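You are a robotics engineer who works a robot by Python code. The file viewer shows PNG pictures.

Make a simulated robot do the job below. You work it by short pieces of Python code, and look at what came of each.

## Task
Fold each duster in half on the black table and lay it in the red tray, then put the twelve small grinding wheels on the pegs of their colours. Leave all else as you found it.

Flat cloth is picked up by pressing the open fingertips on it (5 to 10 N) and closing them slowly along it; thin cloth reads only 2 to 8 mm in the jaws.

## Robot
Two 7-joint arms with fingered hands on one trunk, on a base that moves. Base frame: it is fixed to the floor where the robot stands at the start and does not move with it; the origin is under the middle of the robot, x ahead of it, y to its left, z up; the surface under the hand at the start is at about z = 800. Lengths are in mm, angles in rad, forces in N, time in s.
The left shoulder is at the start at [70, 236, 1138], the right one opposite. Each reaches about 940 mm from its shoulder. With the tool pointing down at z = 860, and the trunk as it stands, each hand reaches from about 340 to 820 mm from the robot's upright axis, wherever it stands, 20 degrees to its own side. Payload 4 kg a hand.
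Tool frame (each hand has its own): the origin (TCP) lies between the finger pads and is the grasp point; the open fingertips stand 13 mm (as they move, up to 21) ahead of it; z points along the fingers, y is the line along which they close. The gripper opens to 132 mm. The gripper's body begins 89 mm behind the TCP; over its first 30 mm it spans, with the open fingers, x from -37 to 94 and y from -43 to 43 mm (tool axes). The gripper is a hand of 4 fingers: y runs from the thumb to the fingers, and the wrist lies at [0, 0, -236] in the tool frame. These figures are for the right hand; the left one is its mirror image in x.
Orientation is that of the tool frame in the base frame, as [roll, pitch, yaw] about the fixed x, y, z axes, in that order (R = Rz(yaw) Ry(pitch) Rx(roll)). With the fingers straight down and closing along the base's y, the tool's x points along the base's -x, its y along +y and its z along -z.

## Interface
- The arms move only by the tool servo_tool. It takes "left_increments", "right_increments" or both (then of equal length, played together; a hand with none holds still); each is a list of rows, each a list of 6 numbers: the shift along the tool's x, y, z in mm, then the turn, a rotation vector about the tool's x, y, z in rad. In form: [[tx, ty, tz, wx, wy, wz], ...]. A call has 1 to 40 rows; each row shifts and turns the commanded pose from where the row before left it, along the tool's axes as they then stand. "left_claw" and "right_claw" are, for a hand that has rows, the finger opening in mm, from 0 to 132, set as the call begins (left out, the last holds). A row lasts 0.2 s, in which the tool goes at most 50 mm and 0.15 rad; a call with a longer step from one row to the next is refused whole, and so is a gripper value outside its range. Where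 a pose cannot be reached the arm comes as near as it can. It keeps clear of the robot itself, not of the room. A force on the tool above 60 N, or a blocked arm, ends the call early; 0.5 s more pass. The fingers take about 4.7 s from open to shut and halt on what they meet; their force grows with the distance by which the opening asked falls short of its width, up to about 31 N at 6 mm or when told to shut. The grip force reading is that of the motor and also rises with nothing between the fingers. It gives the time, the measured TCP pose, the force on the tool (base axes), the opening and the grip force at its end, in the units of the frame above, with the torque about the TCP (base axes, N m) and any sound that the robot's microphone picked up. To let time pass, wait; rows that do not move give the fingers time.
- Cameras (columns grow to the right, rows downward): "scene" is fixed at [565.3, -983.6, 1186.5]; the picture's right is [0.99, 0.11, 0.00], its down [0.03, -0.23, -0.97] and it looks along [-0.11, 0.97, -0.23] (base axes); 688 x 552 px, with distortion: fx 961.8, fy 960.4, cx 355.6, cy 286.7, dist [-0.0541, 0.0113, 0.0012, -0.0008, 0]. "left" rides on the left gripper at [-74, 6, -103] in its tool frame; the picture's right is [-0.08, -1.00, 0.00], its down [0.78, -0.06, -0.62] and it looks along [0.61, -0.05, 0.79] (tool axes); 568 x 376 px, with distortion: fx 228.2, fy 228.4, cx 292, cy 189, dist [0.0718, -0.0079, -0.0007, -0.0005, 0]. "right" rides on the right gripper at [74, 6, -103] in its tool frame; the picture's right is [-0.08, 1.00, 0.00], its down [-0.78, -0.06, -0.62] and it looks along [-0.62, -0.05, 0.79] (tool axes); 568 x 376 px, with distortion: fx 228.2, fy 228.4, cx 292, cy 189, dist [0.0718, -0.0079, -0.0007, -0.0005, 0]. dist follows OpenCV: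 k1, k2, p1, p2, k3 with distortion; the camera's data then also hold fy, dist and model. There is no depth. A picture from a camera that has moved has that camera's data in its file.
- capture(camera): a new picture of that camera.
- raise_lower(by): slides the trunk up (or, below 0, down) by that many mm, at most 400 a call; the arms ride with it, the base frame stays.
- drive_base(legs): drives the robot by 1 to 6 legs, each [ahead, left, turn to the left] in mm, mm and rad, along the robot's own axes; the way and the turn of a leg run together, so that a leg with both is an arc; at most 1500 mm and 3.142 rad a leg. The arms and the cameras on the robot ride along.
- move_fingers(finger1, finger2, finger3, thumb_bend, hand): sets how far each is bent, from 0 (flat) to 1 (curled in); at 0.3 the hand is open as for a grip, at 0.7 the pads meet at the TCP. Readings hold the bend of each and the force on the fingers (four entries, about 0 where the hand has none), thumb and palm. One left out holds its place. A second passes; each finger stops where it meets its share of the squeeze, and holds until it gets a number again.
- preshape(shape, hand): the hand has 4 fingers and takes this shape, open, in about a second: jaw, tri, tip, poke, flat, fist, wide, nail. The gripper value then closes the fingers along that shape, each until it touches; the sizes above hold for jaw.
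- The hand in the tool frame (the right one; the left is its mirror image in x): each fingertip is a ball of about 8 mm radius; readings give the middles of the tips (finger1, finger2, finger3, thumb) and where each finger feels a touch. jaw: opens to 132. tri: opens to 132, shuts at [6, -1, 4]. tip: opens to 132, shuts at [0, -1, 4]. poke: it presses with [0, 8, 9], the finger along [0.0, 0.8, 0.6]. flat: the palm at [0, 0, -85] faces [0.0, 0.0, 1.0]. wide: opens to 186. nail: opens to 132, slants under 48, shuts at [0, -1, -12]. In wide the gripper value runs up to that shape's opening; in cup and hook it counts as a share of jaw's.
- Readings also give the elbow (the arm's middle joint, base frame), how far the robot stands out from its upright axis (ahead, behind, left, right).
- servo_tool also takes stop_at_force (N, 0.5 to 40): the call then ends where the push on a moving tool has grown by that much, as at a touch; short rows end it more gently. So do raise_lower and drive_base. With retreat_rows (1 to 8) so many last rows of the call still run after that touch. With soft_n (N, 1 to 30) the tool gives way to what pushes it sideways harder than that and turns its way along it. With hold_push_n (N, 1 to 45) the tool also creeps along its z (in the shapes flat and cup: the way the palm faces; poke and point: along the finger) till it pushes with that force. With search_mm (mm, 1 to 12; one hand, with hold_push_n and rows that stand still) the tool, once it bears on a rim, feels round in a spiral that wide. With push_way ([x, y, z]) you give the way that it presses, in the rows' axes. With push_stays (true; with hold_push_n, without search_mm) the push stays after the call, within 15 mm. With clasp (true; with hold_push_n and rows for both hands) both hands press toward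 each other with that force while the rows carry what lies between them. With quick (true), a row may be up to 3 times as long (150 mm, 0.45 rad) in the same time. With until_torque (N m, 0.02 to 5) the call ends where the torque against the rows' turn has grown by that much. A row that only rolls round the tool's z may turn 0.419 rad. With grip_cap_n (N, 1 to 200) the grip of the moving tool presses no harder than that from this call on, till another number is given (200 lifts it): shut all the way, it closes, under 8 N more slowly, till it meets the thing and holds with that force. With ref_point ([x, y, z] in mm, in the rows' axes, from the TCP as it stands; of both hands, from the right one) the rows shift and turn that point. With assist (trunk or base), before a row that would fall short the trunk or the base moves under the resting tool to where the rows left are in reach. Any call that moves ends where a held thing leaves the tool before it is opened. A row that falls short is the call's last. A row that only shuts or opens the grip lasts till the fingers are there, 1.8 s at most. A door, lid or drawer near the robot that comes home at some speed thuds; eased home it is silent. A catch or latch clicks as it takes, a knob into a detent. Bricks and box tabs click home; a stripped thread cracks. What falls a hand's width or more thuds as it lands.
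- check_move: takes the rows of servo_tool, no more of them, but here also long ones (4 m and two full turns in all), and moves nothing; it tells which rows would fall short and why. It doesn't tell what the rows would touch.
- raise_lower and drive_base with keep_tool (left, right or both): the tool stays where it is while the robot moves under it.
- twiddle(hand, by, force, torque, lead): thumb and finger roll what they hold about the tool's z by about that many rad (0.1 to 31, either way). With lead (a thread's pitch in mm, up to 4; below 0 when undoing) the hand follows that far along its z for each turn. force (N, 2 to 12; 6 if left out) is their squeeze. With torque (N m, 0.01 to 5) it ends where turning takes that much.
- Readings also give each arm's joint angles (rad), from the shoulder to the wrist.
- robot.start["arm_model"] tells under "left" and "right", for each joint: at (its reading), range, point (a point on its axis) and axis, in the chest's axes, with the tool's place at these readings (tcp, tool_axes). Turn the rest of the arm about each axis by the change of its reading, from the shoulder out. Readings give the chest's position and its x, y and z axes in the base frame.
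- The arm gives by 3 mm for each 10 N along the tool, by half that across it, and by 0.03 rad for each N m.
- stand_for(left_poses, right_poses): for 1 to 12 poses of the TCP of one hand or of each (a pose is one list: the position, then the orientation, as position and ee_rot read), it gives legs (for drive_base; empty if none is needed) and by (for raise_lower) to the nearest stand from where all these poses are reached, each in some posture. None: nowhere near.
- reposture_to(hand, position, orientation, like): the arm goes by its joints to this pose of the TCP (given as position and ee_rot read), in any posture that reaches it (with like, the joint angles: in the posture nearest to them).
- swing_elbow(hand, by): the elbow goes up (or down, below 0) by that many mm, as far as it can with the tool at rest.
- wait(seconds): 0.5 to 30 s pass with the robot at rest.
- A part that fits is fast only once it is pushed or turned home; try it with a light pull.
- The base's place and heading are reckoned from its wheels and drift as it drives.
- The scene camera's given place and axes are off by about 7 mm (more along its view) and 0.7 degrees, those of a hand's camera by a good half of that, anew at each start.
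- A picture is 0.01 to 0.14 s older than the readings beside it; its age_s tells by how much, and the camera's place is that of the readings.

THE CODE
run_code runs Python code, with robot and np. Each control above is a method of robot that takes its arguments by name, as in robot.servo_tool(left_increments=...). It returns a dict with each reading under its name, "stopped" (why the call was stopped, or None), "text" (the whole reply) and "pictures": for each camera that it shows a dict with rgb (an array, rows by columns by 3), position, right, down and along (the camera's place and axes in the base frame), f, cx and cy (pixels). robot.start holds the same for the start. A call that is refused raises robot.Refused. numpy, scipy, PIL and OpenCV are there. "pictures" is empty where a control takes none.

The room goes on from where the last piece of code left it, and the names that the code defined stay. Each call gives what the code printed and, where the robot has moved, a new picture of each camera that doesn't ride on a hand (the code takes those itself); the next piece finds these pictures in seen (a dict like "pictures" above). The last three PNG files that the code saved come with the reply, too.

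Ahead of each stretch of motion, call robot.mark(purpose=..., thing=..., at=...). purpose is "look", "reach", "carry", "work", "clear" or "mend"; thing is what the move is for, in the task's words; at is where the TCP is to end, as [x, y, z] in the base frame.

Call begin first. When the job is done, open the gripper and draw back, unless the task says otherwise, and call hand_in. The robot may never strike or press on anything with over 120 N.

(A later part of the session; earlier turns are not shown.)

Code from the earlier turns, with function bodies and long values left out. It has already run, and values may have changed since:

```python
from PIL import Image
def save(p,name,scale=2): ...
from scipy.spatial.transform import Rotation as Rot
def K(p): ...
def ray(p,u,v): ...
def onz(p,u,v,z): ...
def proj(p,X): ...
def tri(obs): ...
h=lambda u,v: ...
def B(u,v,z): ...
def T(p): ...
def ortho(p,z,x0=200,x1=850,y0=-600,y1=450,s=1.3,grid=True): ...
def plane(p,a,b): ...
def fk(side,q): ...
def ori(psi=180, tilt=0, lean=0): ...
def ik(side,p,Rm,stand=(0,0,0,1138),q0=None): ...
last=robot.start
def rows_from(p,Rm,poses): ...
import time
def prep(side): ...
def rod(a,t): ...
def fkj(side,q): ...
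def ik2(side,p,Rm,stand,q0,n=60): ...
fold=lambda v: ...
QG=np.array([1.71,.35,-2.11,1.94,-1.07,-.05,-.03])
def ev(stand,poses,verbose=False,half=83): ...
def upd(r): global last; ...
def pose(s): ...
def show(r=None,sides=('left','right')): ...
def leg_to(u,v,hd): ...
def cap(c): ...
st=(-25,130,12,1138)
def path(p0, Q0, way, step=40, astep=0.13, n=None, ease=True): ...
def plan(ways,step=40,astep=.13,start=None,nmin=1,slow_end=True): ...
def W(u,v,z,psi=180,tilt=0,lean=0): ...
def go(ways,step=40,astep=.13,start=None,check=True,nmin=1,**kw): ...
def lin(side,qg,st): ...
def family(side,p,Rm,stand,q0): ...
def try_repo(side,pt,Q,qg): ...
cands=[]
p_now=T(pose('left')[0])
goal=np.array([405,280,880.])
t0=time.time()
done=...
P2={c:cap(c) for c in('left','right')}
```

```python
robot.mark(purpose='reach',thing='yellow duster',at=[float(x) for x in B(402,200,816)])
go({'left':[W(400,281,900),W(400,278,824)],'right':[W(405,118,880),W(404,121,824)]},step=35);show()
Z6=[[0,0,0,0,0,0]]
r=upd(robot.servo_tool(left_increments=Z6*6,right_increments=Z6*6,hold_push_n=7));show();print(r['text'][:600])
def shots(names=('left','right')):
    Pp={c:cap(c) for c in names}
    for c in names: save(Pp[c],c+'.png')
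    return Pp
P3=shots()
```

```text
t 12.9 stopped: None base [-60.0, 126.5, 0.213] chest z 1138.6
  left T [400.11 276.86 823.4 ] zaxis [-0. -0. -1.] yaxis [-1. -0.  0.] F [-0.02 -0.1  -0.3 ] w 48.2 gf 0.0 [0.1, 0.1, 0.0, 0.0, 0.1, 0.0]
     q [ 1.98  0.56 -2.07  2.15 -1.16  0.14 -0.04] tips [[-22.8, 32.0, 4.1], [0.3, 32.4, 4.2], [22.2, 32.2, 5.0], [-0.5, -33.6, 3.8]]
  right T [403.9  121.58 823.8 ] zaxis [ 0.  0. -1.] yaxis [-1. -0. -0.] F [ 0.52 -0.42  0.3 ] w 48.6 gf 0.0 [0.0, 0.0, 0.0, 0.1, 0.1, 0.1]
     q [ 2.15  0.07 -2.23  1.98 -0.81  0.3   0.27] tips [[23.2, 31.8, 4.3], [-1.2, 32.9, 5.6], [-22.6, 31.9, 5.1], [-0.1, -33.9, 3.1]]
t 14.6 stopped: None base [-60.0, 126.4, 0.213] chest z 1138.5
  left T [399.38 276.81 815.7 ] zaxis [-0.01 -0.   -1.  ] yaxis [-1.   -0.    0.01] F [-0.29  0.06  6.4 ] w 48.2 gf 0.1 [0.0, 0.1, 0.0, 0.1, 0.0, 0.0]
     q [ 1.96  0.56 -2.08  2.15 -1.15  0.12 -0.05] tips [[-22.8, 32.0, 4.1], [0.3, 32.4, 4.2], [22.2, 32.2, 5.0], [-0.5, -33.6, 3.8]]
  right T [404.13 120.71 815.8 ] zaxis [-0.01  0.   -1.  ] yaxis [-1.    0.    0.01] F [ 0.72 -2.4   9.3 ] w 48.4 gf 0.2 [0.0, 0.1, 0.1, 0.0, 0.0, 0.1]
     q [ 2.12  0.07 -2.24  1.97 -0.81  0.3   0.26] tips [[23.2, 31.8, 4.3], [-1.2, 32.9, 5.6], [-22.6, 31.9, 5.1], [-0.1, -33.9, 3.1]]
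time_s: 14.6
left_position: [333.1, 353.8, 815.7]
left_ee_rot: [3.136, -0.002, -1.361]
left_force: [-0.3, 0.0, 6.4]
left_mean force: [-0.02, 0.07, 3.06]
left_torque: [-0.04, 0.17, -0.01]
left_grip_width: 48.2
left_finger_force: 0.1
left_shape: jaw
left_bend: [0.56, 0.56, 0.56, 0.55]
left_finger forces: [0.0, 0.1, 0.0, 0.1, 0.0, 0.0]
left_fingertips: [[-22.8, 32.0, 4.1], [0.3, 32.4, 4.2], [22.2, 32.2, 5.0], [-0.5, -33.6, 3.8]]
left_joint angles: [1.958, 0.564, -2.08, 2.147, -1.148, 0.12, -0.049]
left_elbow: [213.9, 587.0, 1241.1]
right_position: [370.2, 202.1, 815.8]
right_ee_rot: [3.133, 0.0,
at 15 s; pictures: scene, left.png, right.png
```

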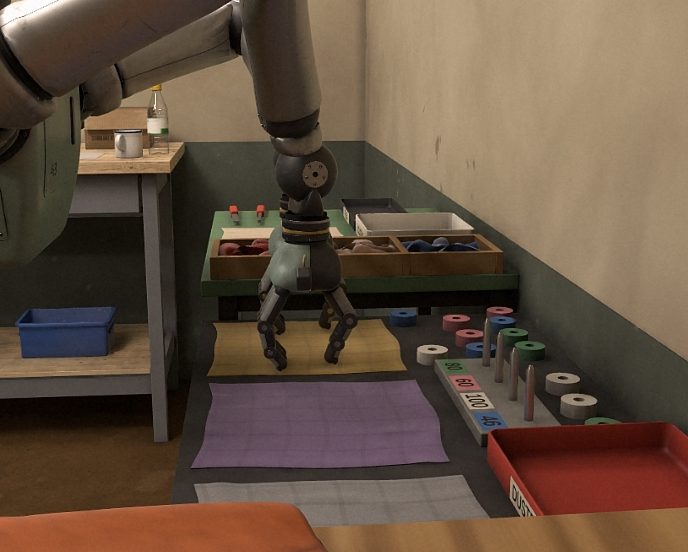

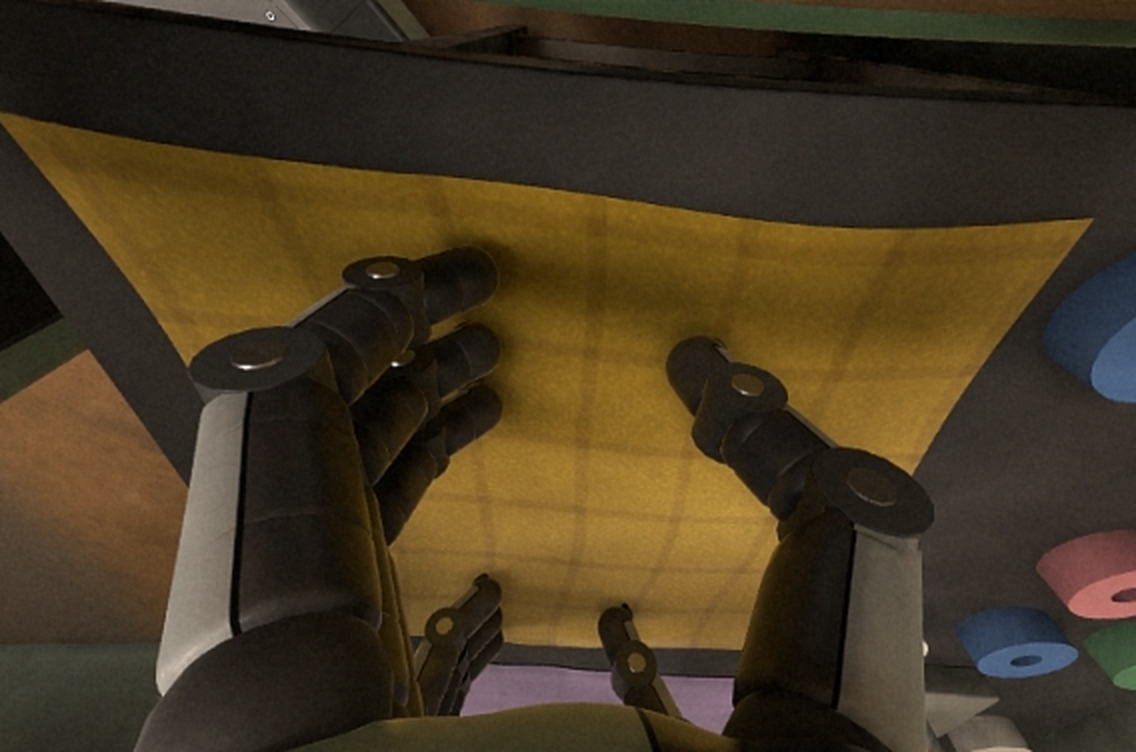

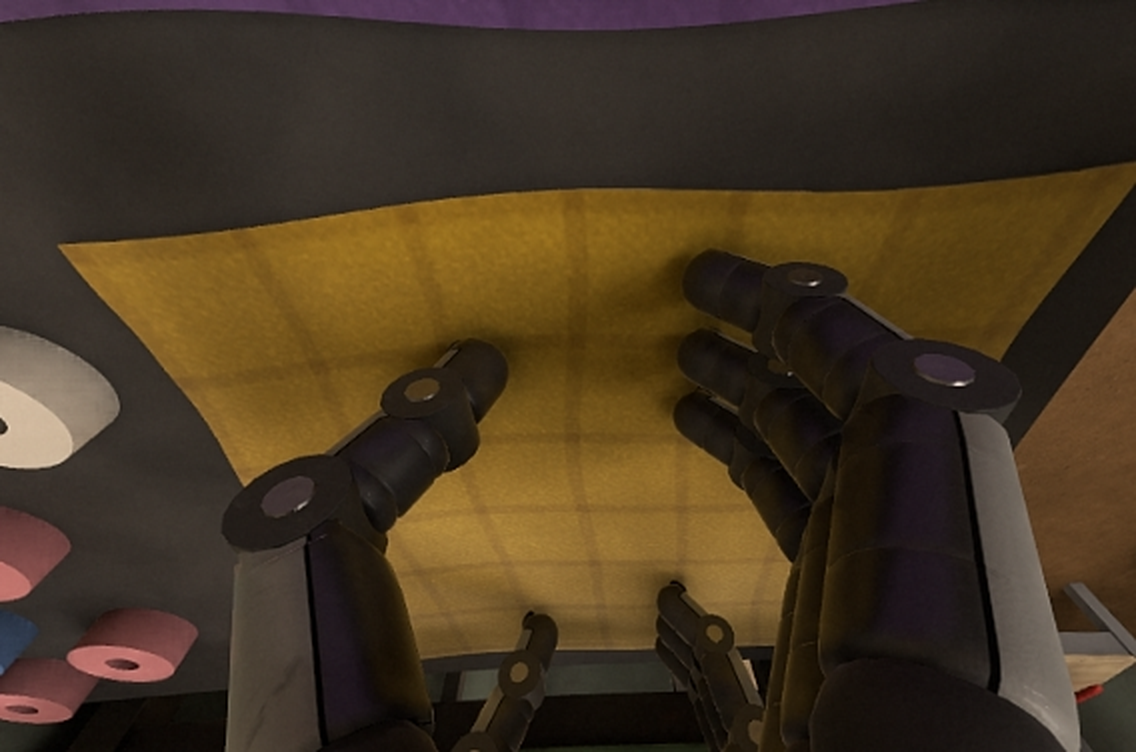

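```python
robot.mark(purpose='work',thing='yellow duster',at=[float(x) for x in B(402,200,816)])
r=upd(robot.servo_tool(left_increments=Z6*10,right_increments=Z6*10,hold_push_n=7,left_claw=0,right_claw=0));show()
P3=shots()
def zoom(p,box,name,sc=4):
    im=Image.fromarray(p['rgb']).crop(box);im.resize((im.width*sc,im.height*sc),Image.LANCZOS).save(name)
zoom(cap('scene'),(170,260,470,420),'z.png')
```

```text
t 17.9 stopped: stopped in row 1 (left hand): the held thing left the tool; the commanded pose is now the measured one base [-60.1, 126.5, 0.213] chest z 1138.5
  left T [399.23 277.05 815.  ] zaxis [-0. -0. -1.] yaxis [-1. -0.  0.] F [-1.19  0.66  5.3 ] w 0.0 gf 0.1 [0.0, 0.1, 0.0, 0.0, 0.0, 0.0]
     q [ 1.96  0.56 -2.08  2.15 -1.15  0.12 -0.04] tips [[-22.6, -0.9, 5.1], [-0.2, 14.0, 4.8], [22.5, 6.5, 3.9], [0.2, -6.4, 3.2]]
  right T [406.39 120.75 817.1 ] zaxis [ 0.01 -0.   -1.  ] yaxis [-1.    0.01 -0.01] F [0.26 0.25 0.1 ] w 3.7 gf 30.9 [0.0, 0.0, 0.0, 0.0, 0.0, 0.0]
     q [ 2.13  0.07 -2.24  1.97 -0.81  0.29  0.27] tips [[22.9, 9.3, 0.2], [-0.5, 21.4, 3.6], [-22.9, 1.2, -1.0], [0.6, 12.7, -6.1]]
at 20 s; pictures: scene, left.png, right.png, z.png
```

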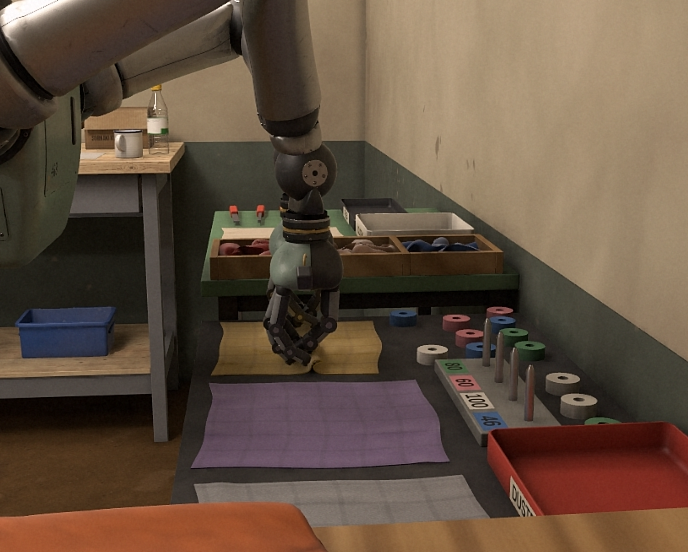

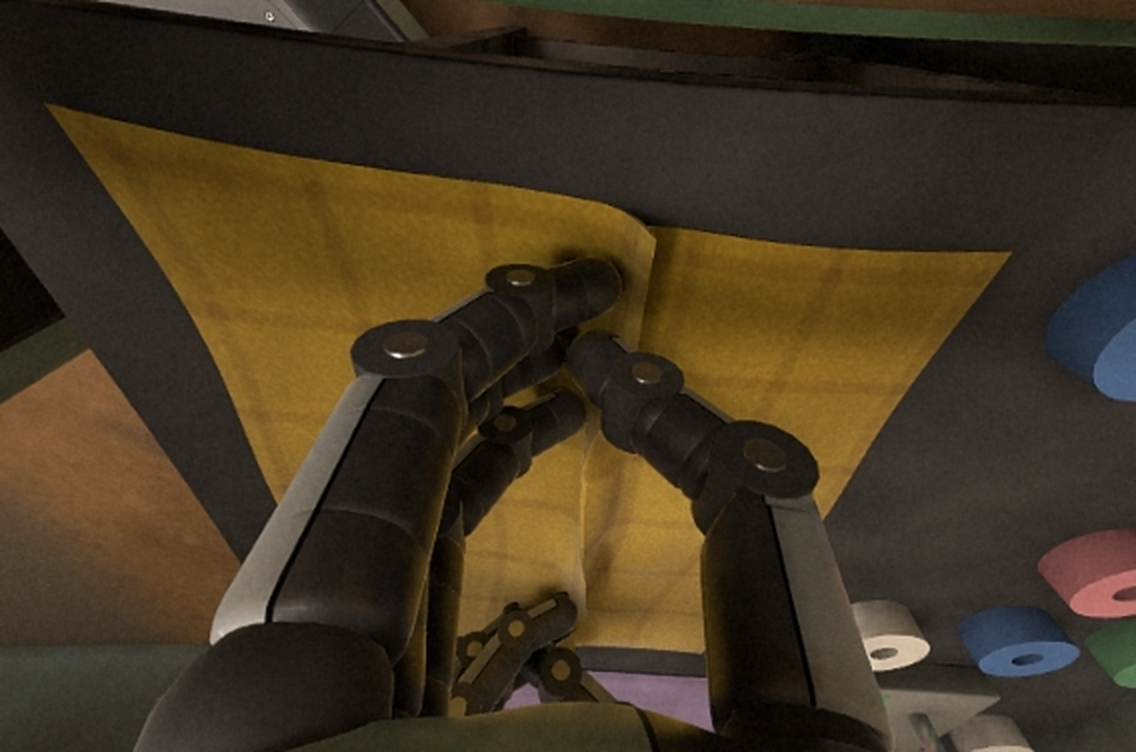

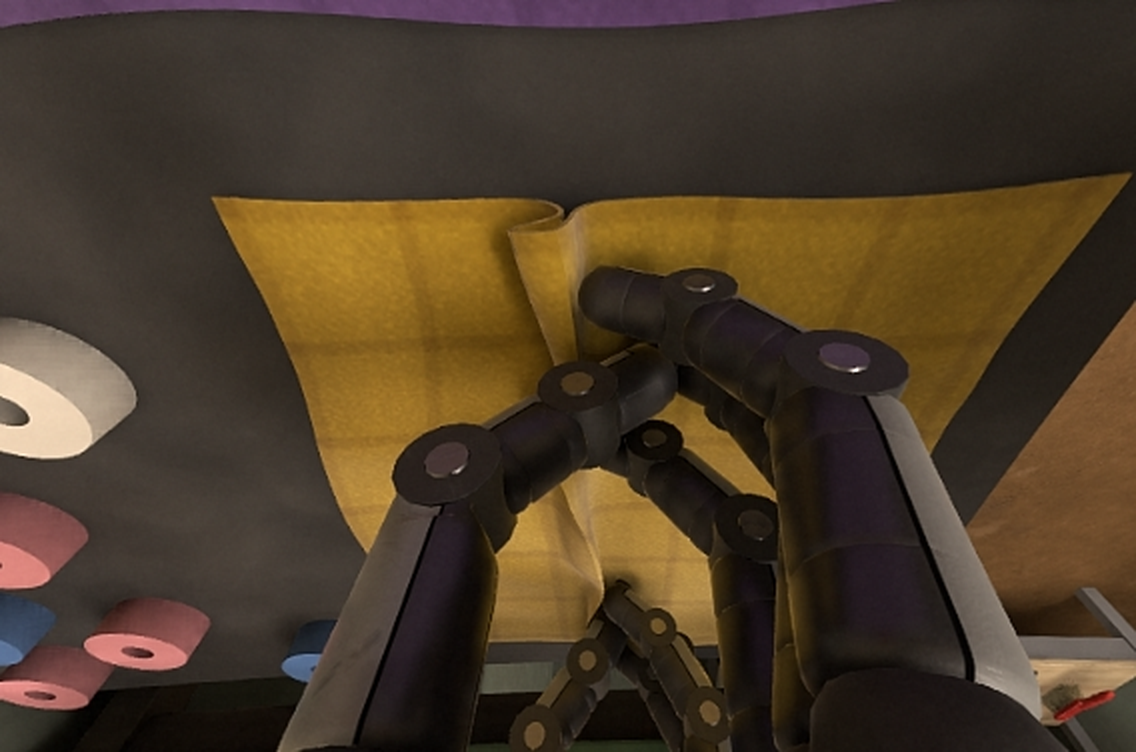

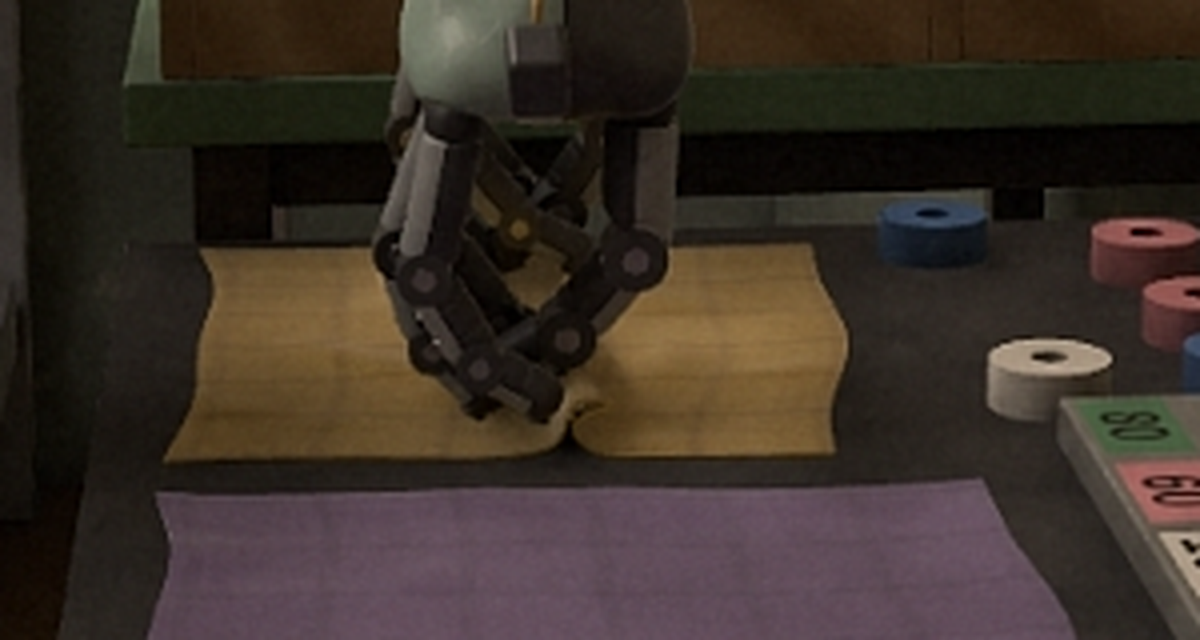

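```python
r=upd(robot.wait(seconds=0.5));print(r['text'])
P3=shots()
zoom(P3['left'],(200,90,400,260),'left.png',6);zoom(P3['right'],(210,90,410,260),'right.png',6)
```

```text
time_s: 22.7
left_position: [334.5, 354.4, 816.6]
left_ee_rot: [-3.141, 0.0, -1.361]
left_force: [2.6, 2.0, 8.3]
left_mean force: [2.14, 1.91, 8.19]
left_torque: [0.04, 0.12, -0.02]
left_grip_width: 0.0
left_finger_force: 30.9
left_shape: jaw
left_bend: [0.8, 0.65, 0.8, 0.94]
left_finger forces: [0.0, 0.1, 0.1, 0.1, 0.1, 0.1]
left_fingertips: [[-22.9, -14.9, -2.5], [-0.1, 15.7, 6.0], [22.7, -14.1, -2.1], [-0.8, 7.6, -0.4]]
left_joint angles: [1.96, 0.562, -2.077, 2.149, -1.154, 0.117, -0.045]
left_elbow: [214.1, 586.9, 1242.0]
right_position: [372.5, 202.7, 817.1]
right_ee_rot: [-3.136, 0.002, -1.369]
right_force: [0.1, 0.1, 0.4]
right_mean force: [0.19, 0.25, 0.29]
right_torque: [-0.03, 0.03, 0.0]
right_grip_width: 0.0
right_finger_force: 30.6
right_shape: jaw
right_bend: [0.73, 0.61, 0.76, 0.95]
right_finger forces: [0.0, 0.0, 0.0, 0.0, 0.0, 0.1]
right_fingertips: [[22.9, 3.5, -0.3], [0.3, 22.6, 6.3], [-23.6, -3.8, -0.6], [0.4, 12.9, -4.7]]
right_joint angles: [2.128, 0.073, -2.236, 1.974, -0.808, 0.286, 0.265]
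right_elbow: [362.0, -29.1, 1306.1]
trunk travel left (down, up): [-618.0, 322.0]
robot x, y, heading: [-60.0, 126.5, 0.213]
stands out: [480.0, 290.0, 480.0, 320.0]
chest position: [-51.7, 123.8, 1138.5]
chest axes: [[0.9775, 0.211, -0.0033], [-0.211, 0.9775, -0.0007], [0.0031, 0.0014, 1.0]]
at 24 s; pictures: scene, left.png, right.png
```

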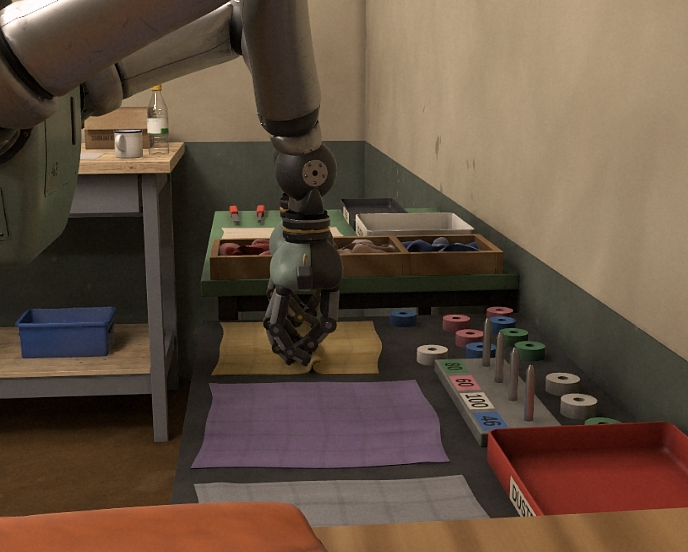

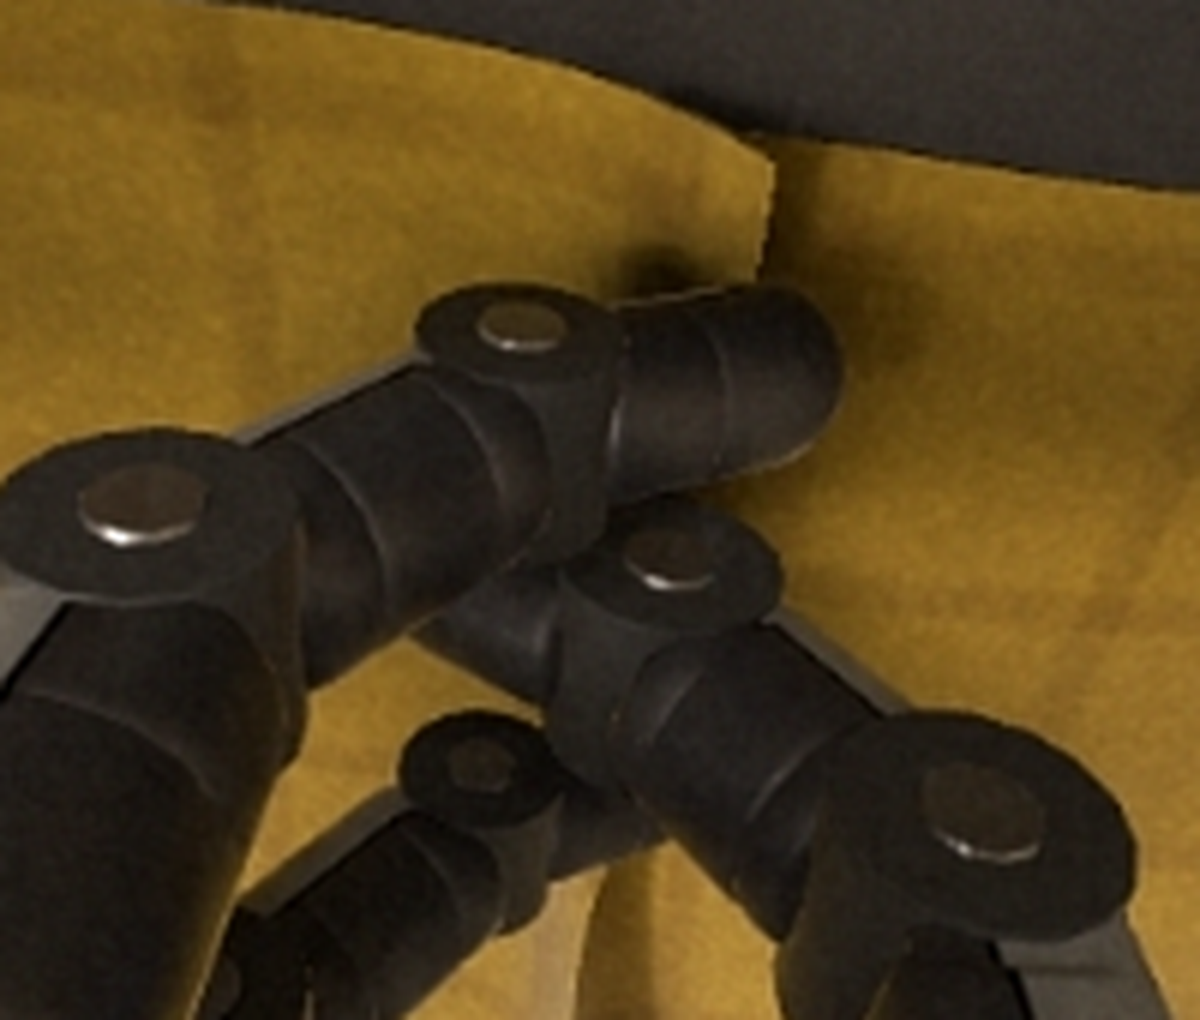

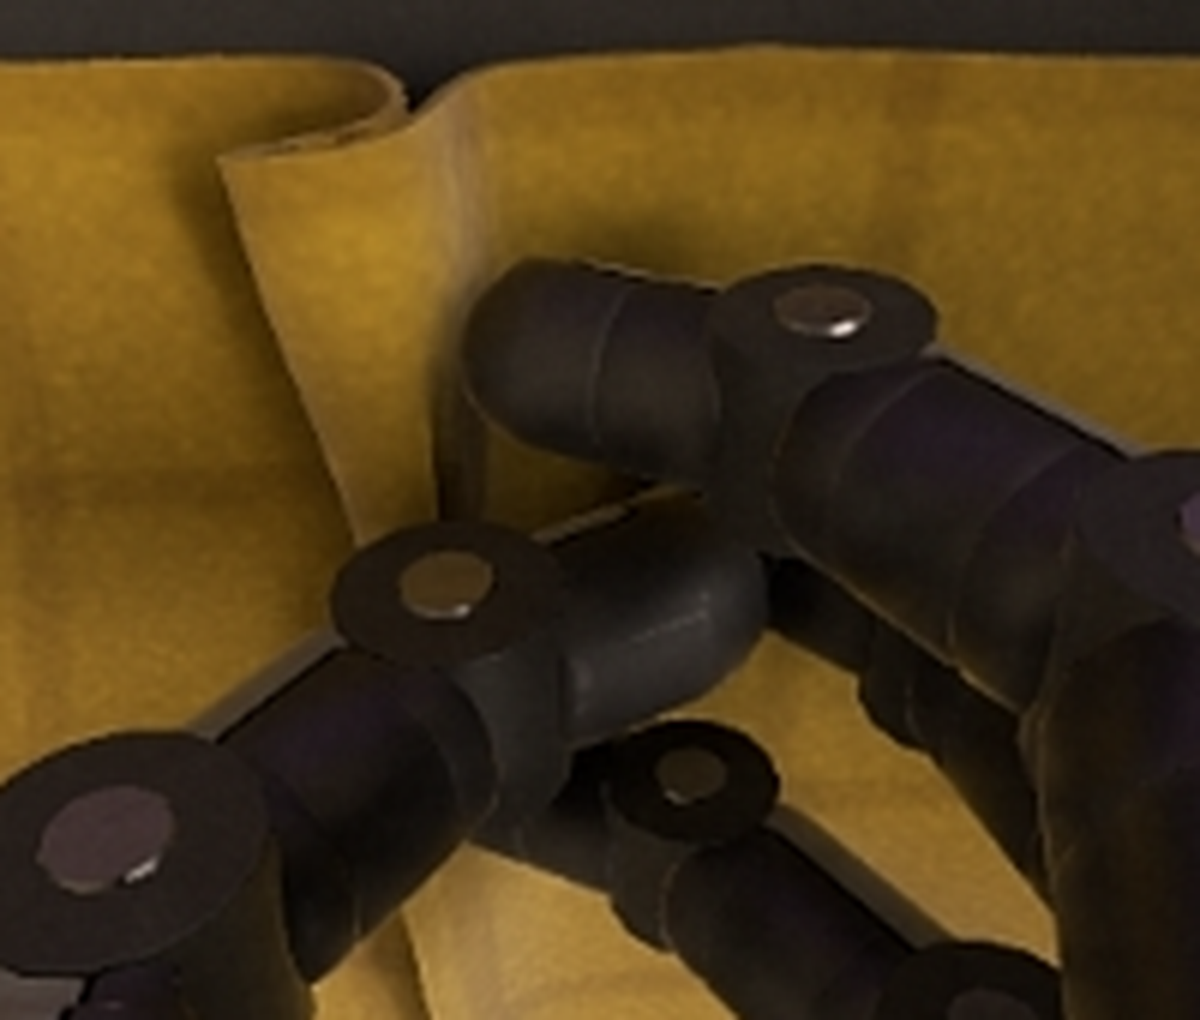

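```python
up=[[0,0,-4,0,0,0]]*4
r=upd(robot.servo_tool(left_increments=up,right_increments=up));show()
P3=shots()
zoom(cap('scene'),(170,260,470,420),'z.png')
```

```text
t 27.2 stopped: None base [-60.1, 126.5, 0.213] chest z 1138.5
  left T [399.54 277.09 829.3 ] zaxis [ 0.  0. -1.] yaxis [-1. -0. -0.] F [-0.06 -0.29  0.  ] w 0.0 gf 25.4 [0.0, 0.1, 0.0, 0.0, 0.0, 0.0]
     q [ 1.98  0.57 -2.06  2.16 -1.17  0.15 -0.04] tips [[-22.4, 1.2, 3.7], [0.2, 11.6, 5.8], [22.6, 1.1, 4.8], [-0.2, -2.7, 2.6]]
  right T [406.31 121.37 832.9 ] zaxis [ 0.01  0.   -1.  ] yaxis [-1.    0.01 -0.01] F [-0.02 -0.1   0.4 ] w 0.0 gf 31.0 [0.0, 0.1, 0.1, 0.0, 0.1, 0.0]
     q [ 2.16  0.09 -2.21  1.98 -0.82  0.32  0.27] tips [[22.9, 3.5, -0.3], [0.3, 22.6, 6.3], [-23.0, -4.8, -1.0], [0.4, 12.9, -4.7]]
at 28 s; pictures: scene, left.png, right.png, z.png
```

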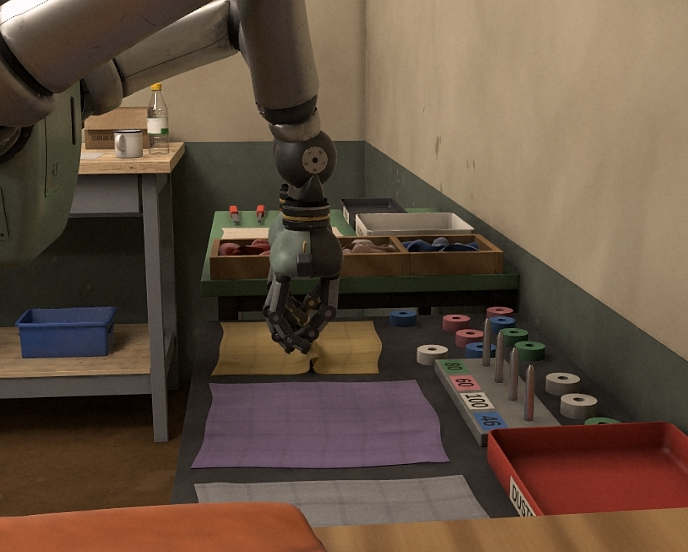

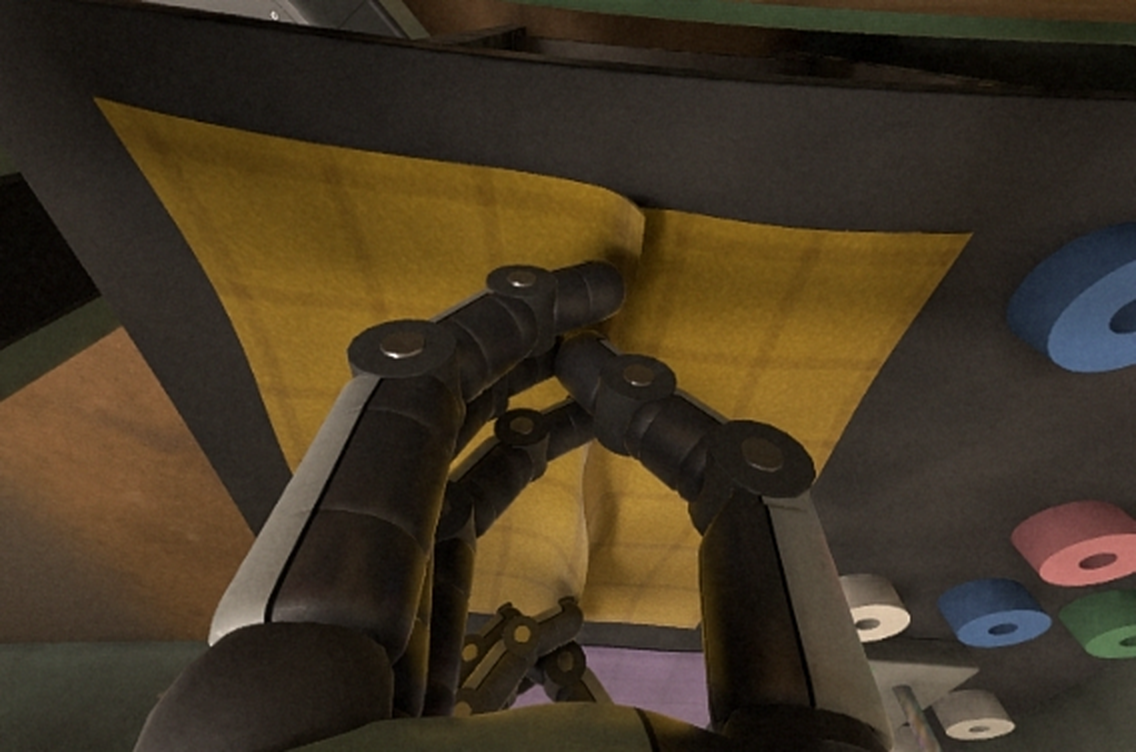

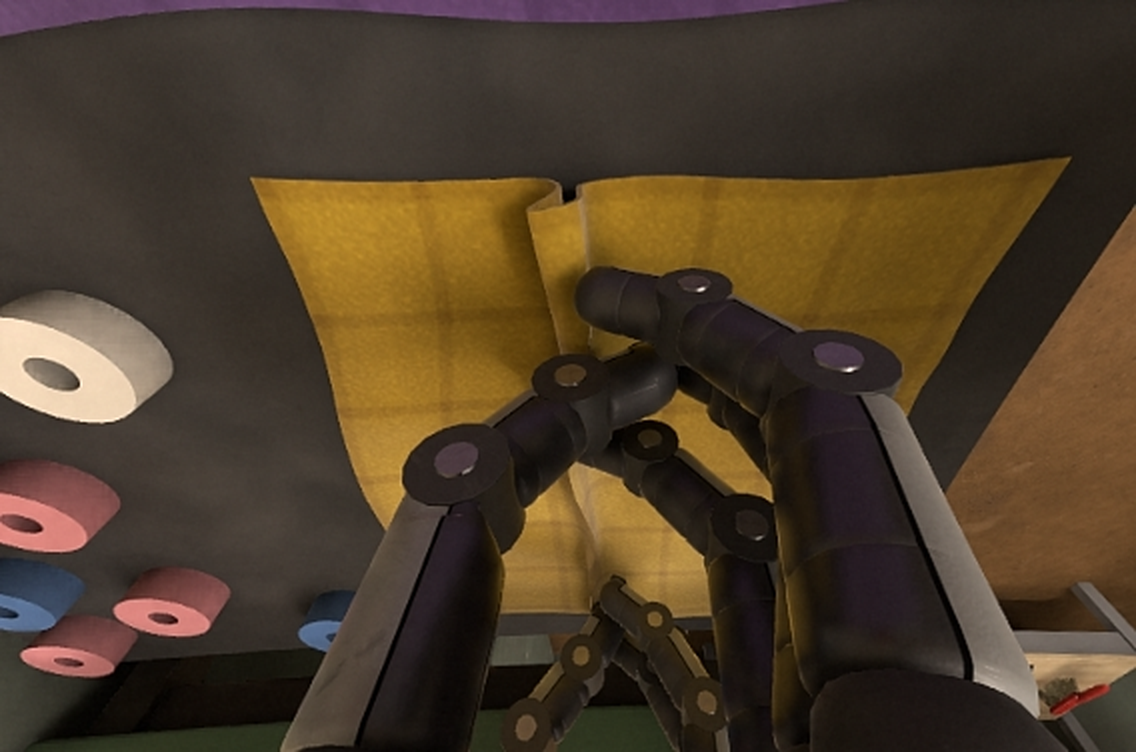

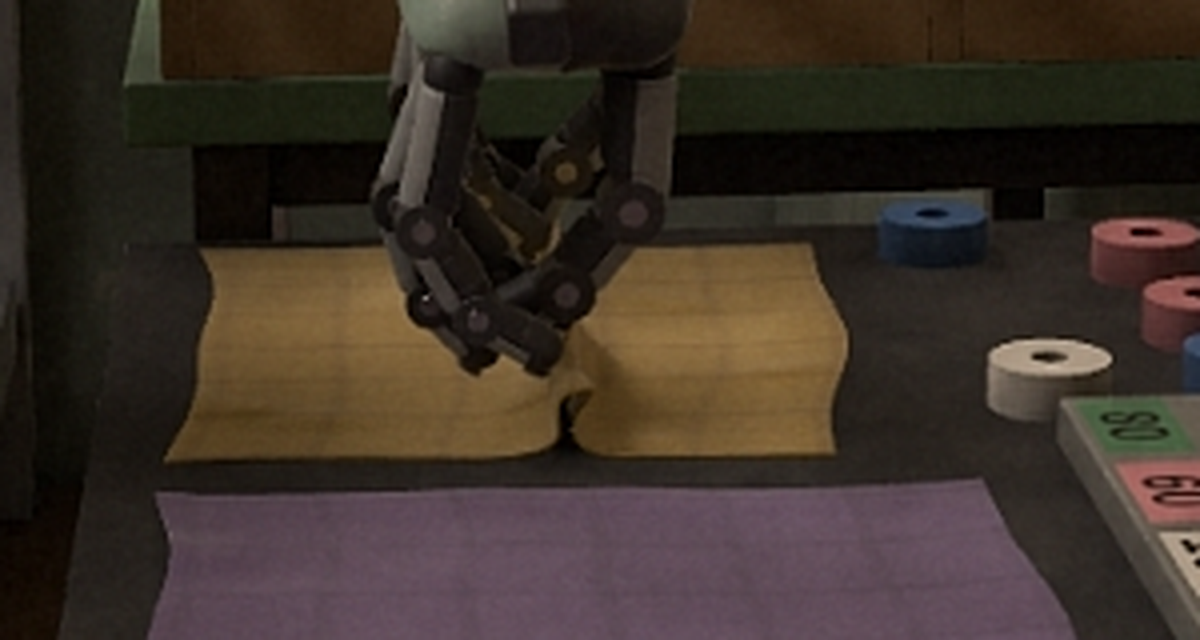

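```python
Image.fromarray(np.hstack([ortho(P3['left'],803,260,540,180,350,4),ortho(P3['right'],803,260,540,60,230,4)])).save('o.png')
zoom(P3['left'],(200,90,400,320),'left.png',5);zoom(P3['right'],(210,80,410,320),'right.png',5)
```

```text
at 28 s; pictures: o.png, left.png, right.png
```

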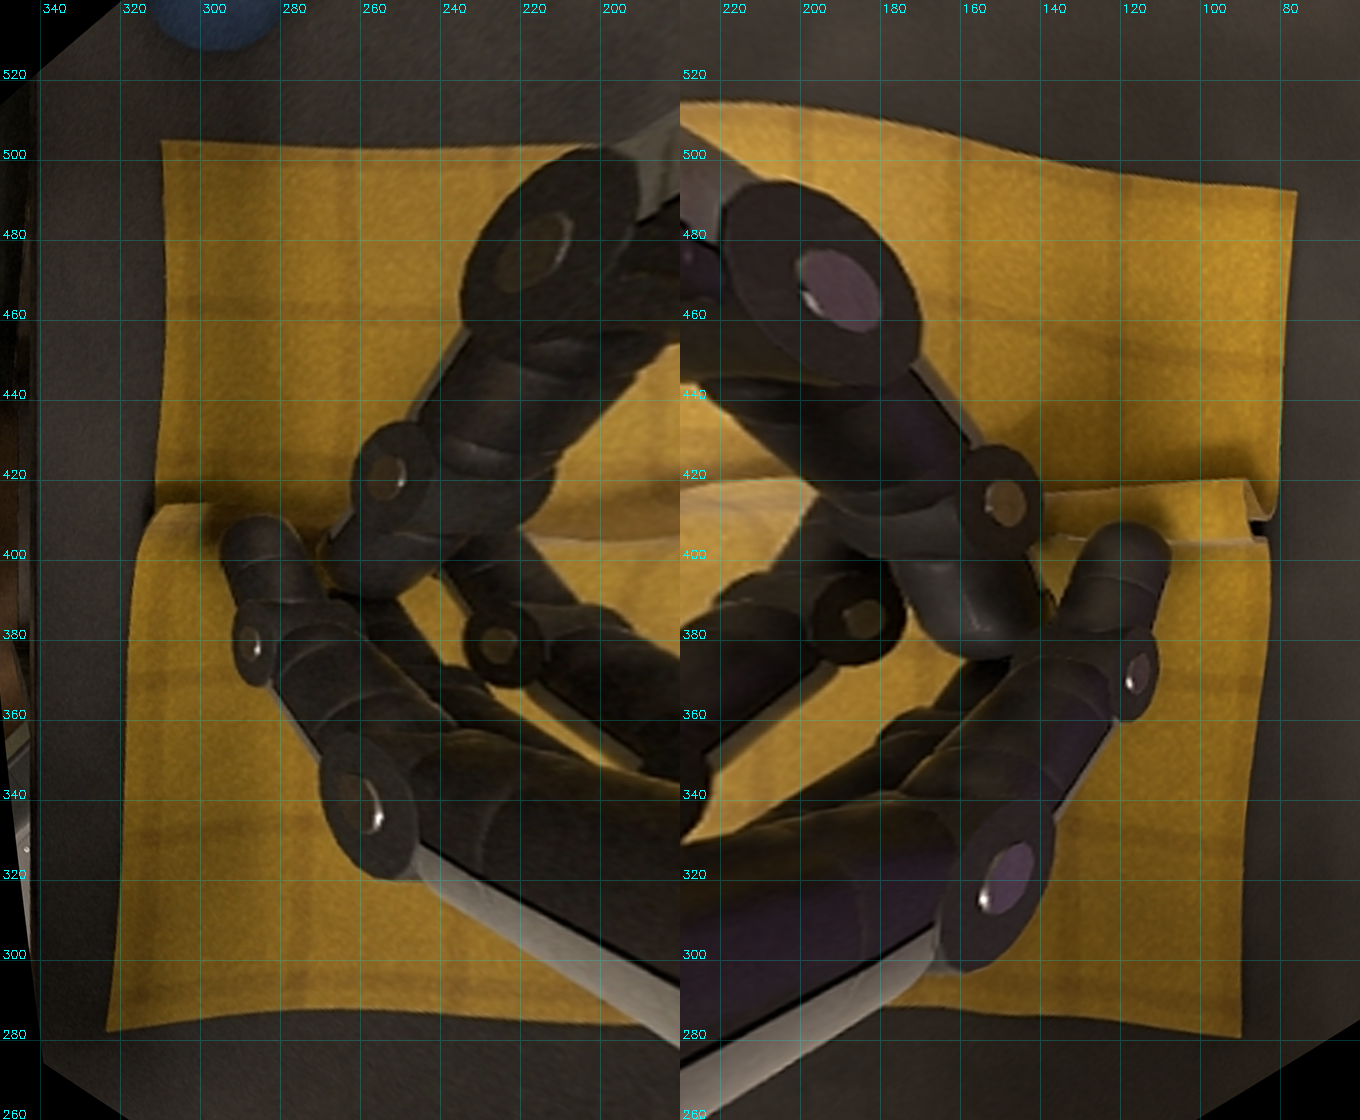

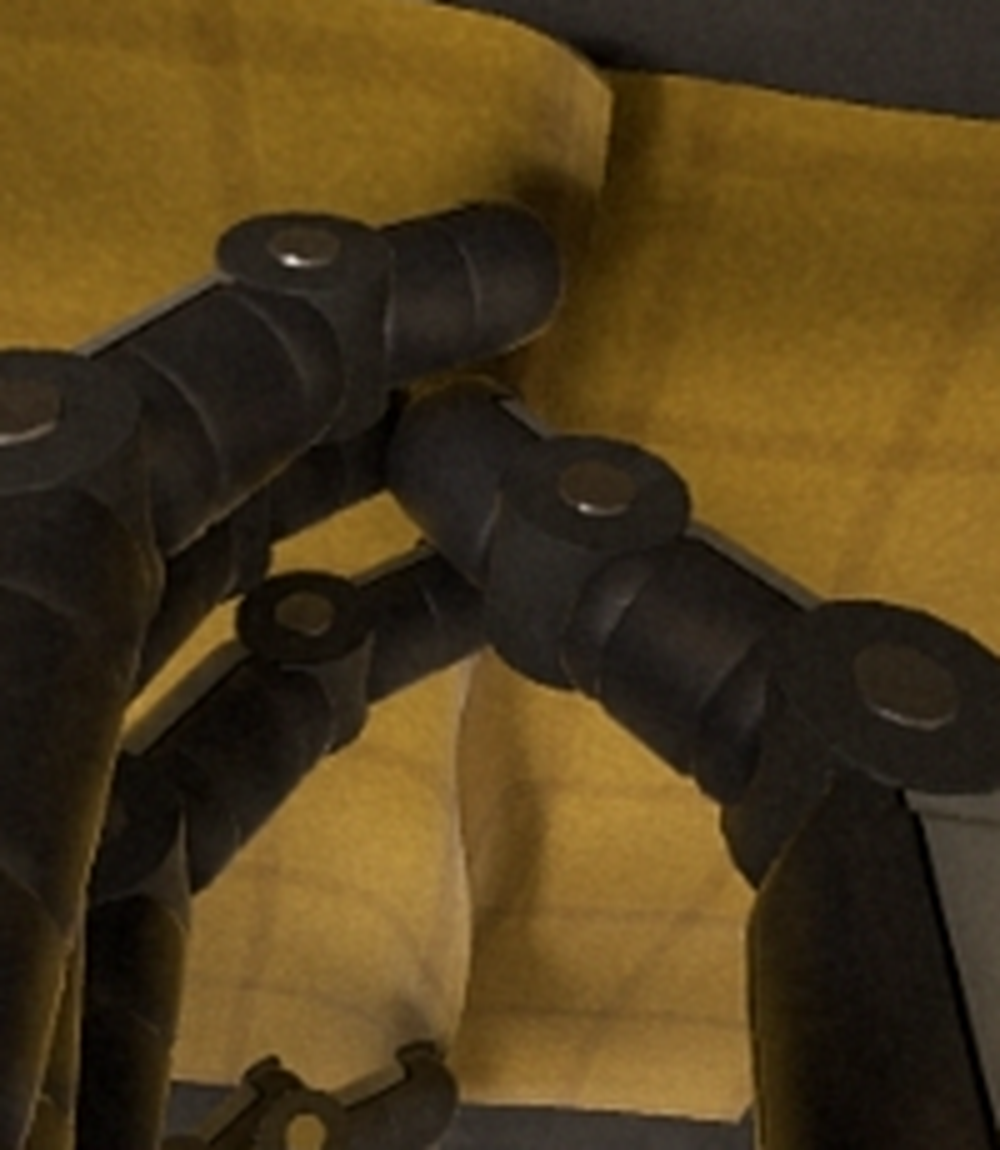

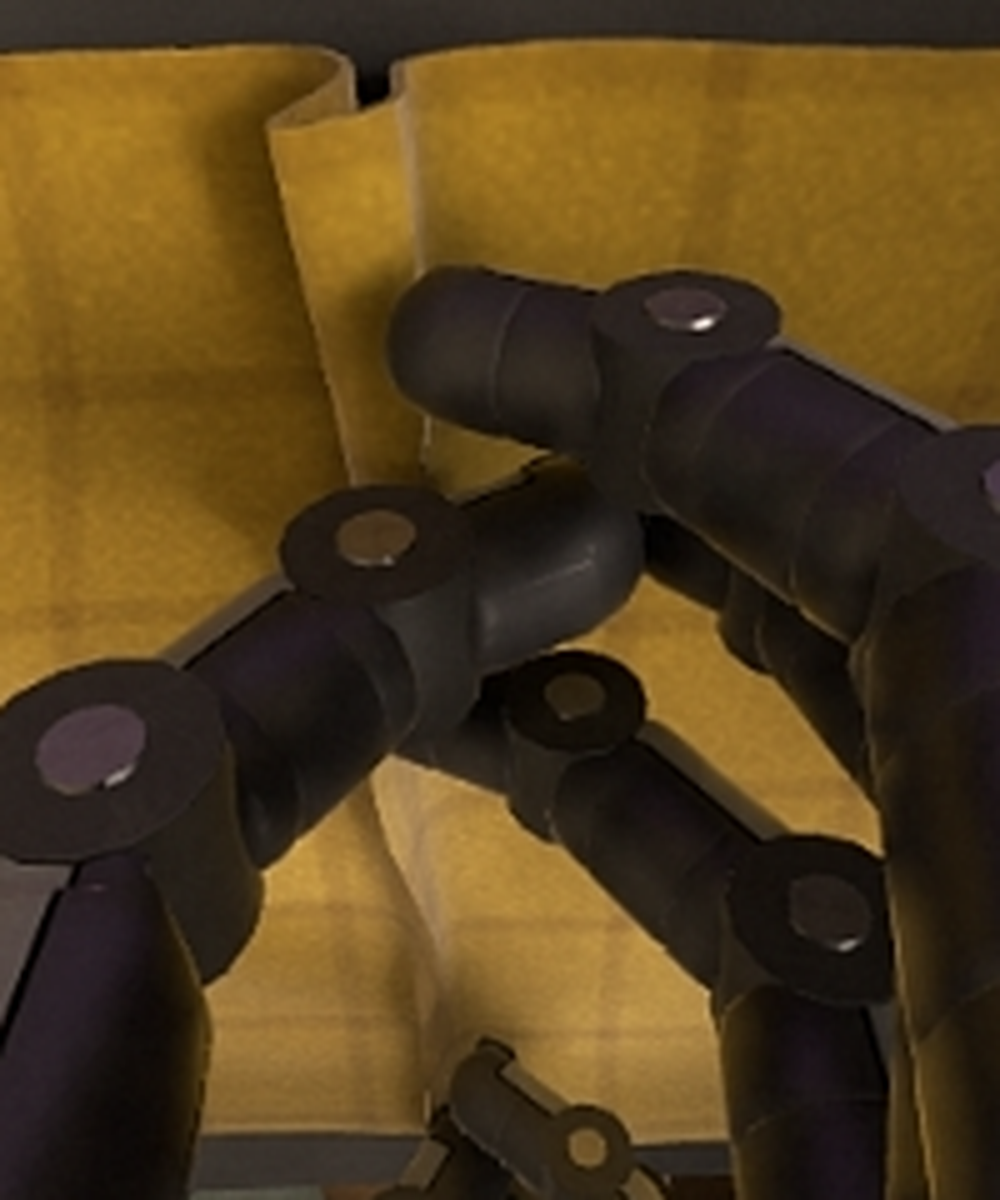

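```python
def cop(s,r=None):
    r=r or last;F=T(r[s+'_force']);M=T(r[s+'_torque'])
    return np.array([-M[1],M[0]])/max(F[2],.3)*1000
robot.mark(purpose='mend',thing='yellow duster',at=[float(x) for x in B(415,200,817)])
go({'left':[W(406,277,833,tilt=-1)],'right':[W(410,121,833,tilt=-1)]},left_claw=26,right_claw=26,nmin=6);show()
go({'left':[W(406,277,819.5,tilt=-1)],'right':[W(410,121,819.5,tilt=-1)]},step=6);show()
r=upd(robot.servo_tool(left_increments=Z6*6,right_increments=Z6*6,hold_push_n=3));show();print(cop('left'),cop('right'))
P3=shots()
```

```text
t 29.2 stopped: None base [-60.0, 126.5, 0.213] chest z 1138.5
  left T [406.41 277.16 832.5 ] zaxis [-0.02  0.   -1.  ] yaxis [-1.    0.    0.02] F [-0.41 -0.01 -0.2 ] w 25.7 gf 0.0 [0.0, 0.0, 0.0, 0.0, 0.0, 0.0]
     q [ 1.98  0.56 -2.06  2.12 -1.18  0.18 -0.07] tips [[-22.4, 21.0, 5.5], [0.2, 19.9, 5.4], [23.5, 20.8, 6.2], [0.6, -22.5, 3.0]]
  right T [410.15 120.66 832.7 ] zaxis [-0.01  0.   -1.  ] yaxis [-1.   -0.    0.01] F [0.41 0.01 0.  ] w 26.4 gf 0.0 [0.1, 0.0, 0.0, 0.0, 0.0, 0.0]
     q [ 2.15  0.09 -2.22  1.96 -0.82  0.35  0.24] tips [[23.0, 20.3, 5.1], [0.1, 20.6, 4.9], [-22.8, 20.7, 4.8], [0.5, -23.2, 3.3]]
t 30.2 stopped: None base [-60.0, 126.5, 0.213] chest z 1138.5
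  left T [405.9  277.68 819.5 ] zaxis [-0.02 -0.   -1.  ] yaxis [-1.   -0.    0.02] F [-0.22 -0.06  0.1 ] w 25.5 gf 0.2 [0.1, 0.1, 0.0, 0.1, 0.0, 0.1]
     q [ 1.96  0.56 -2.07  2.12 -1.16  0.15 -0.07] tips [[-22.4, 21.0, 5.5], [0.2, 19.9, 5.4], [23.5, 20.8, 6.2], [0.6, -22.5, 3.0]]
  right T [409.6  120.98 820.  ] zaxis [-0.02 -0.   -1.  ] yaxis [-1.   -0.    0.02] F [0.53 0.09 0.6 ] w 26.4 gf 0.1 [0.0, 0.0, 0.0, 0.0, 0.0, 0.0]
     q [ 2.12  0.08 -2.23  1.95 -0.82  0.32  0.23] tips [[23.0, 20.3, 5.1], [0.1, 20.6, 4.9], [-22.8, 20.7, 4.8], [0.5, -23.2, 3.3]]
t 31.5 stopped: None base [-60.0, 126.5, 0.213] chest z 1138.6
  left T [405.66 277.01 815.8 ] zaxis [-0.02 -0.   -1.  ] yaxis [-1.    0.    0.02] F [-0.19 -1.39  3.7 ] w 26.0 gf 0.0 [0.0, 0.0, 0.1, 0.0, 0.0, 0.0]
     q [ 1.95  0.56 -2.07  2.12 -1.16  0.14 -0.07] tips [[-22.4, 21.0, 5.5], [0.2, 19.9, 5.4], [23.5, 20.8, 6.2], [0.6, -22.5, 3.0]]
  right T [409.58 120.88 816.3 ] zaxis [-0.02 -0.   -1.  ] yaxis [-1.   -0.    0.02] F [ 0.36 -0.69  2.8 ] w 26.6 gf 0.1 [0.0, 0.0, 0.0, 0.0, 0.9, 0.1]
     q [ 2.11  0.07 -2.24  1.95 -0.81  0.31  0.23] tips [[22.9, 20.1, 5.8], [0.1, 20.6, 4.9], [-22.8, 20.7, 4.8], [-0.1, -22.0, 2.8]]
[16.03 10.41] [-11.    16.94]
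at 32 s; pictures: scene, left.png, right.png
```

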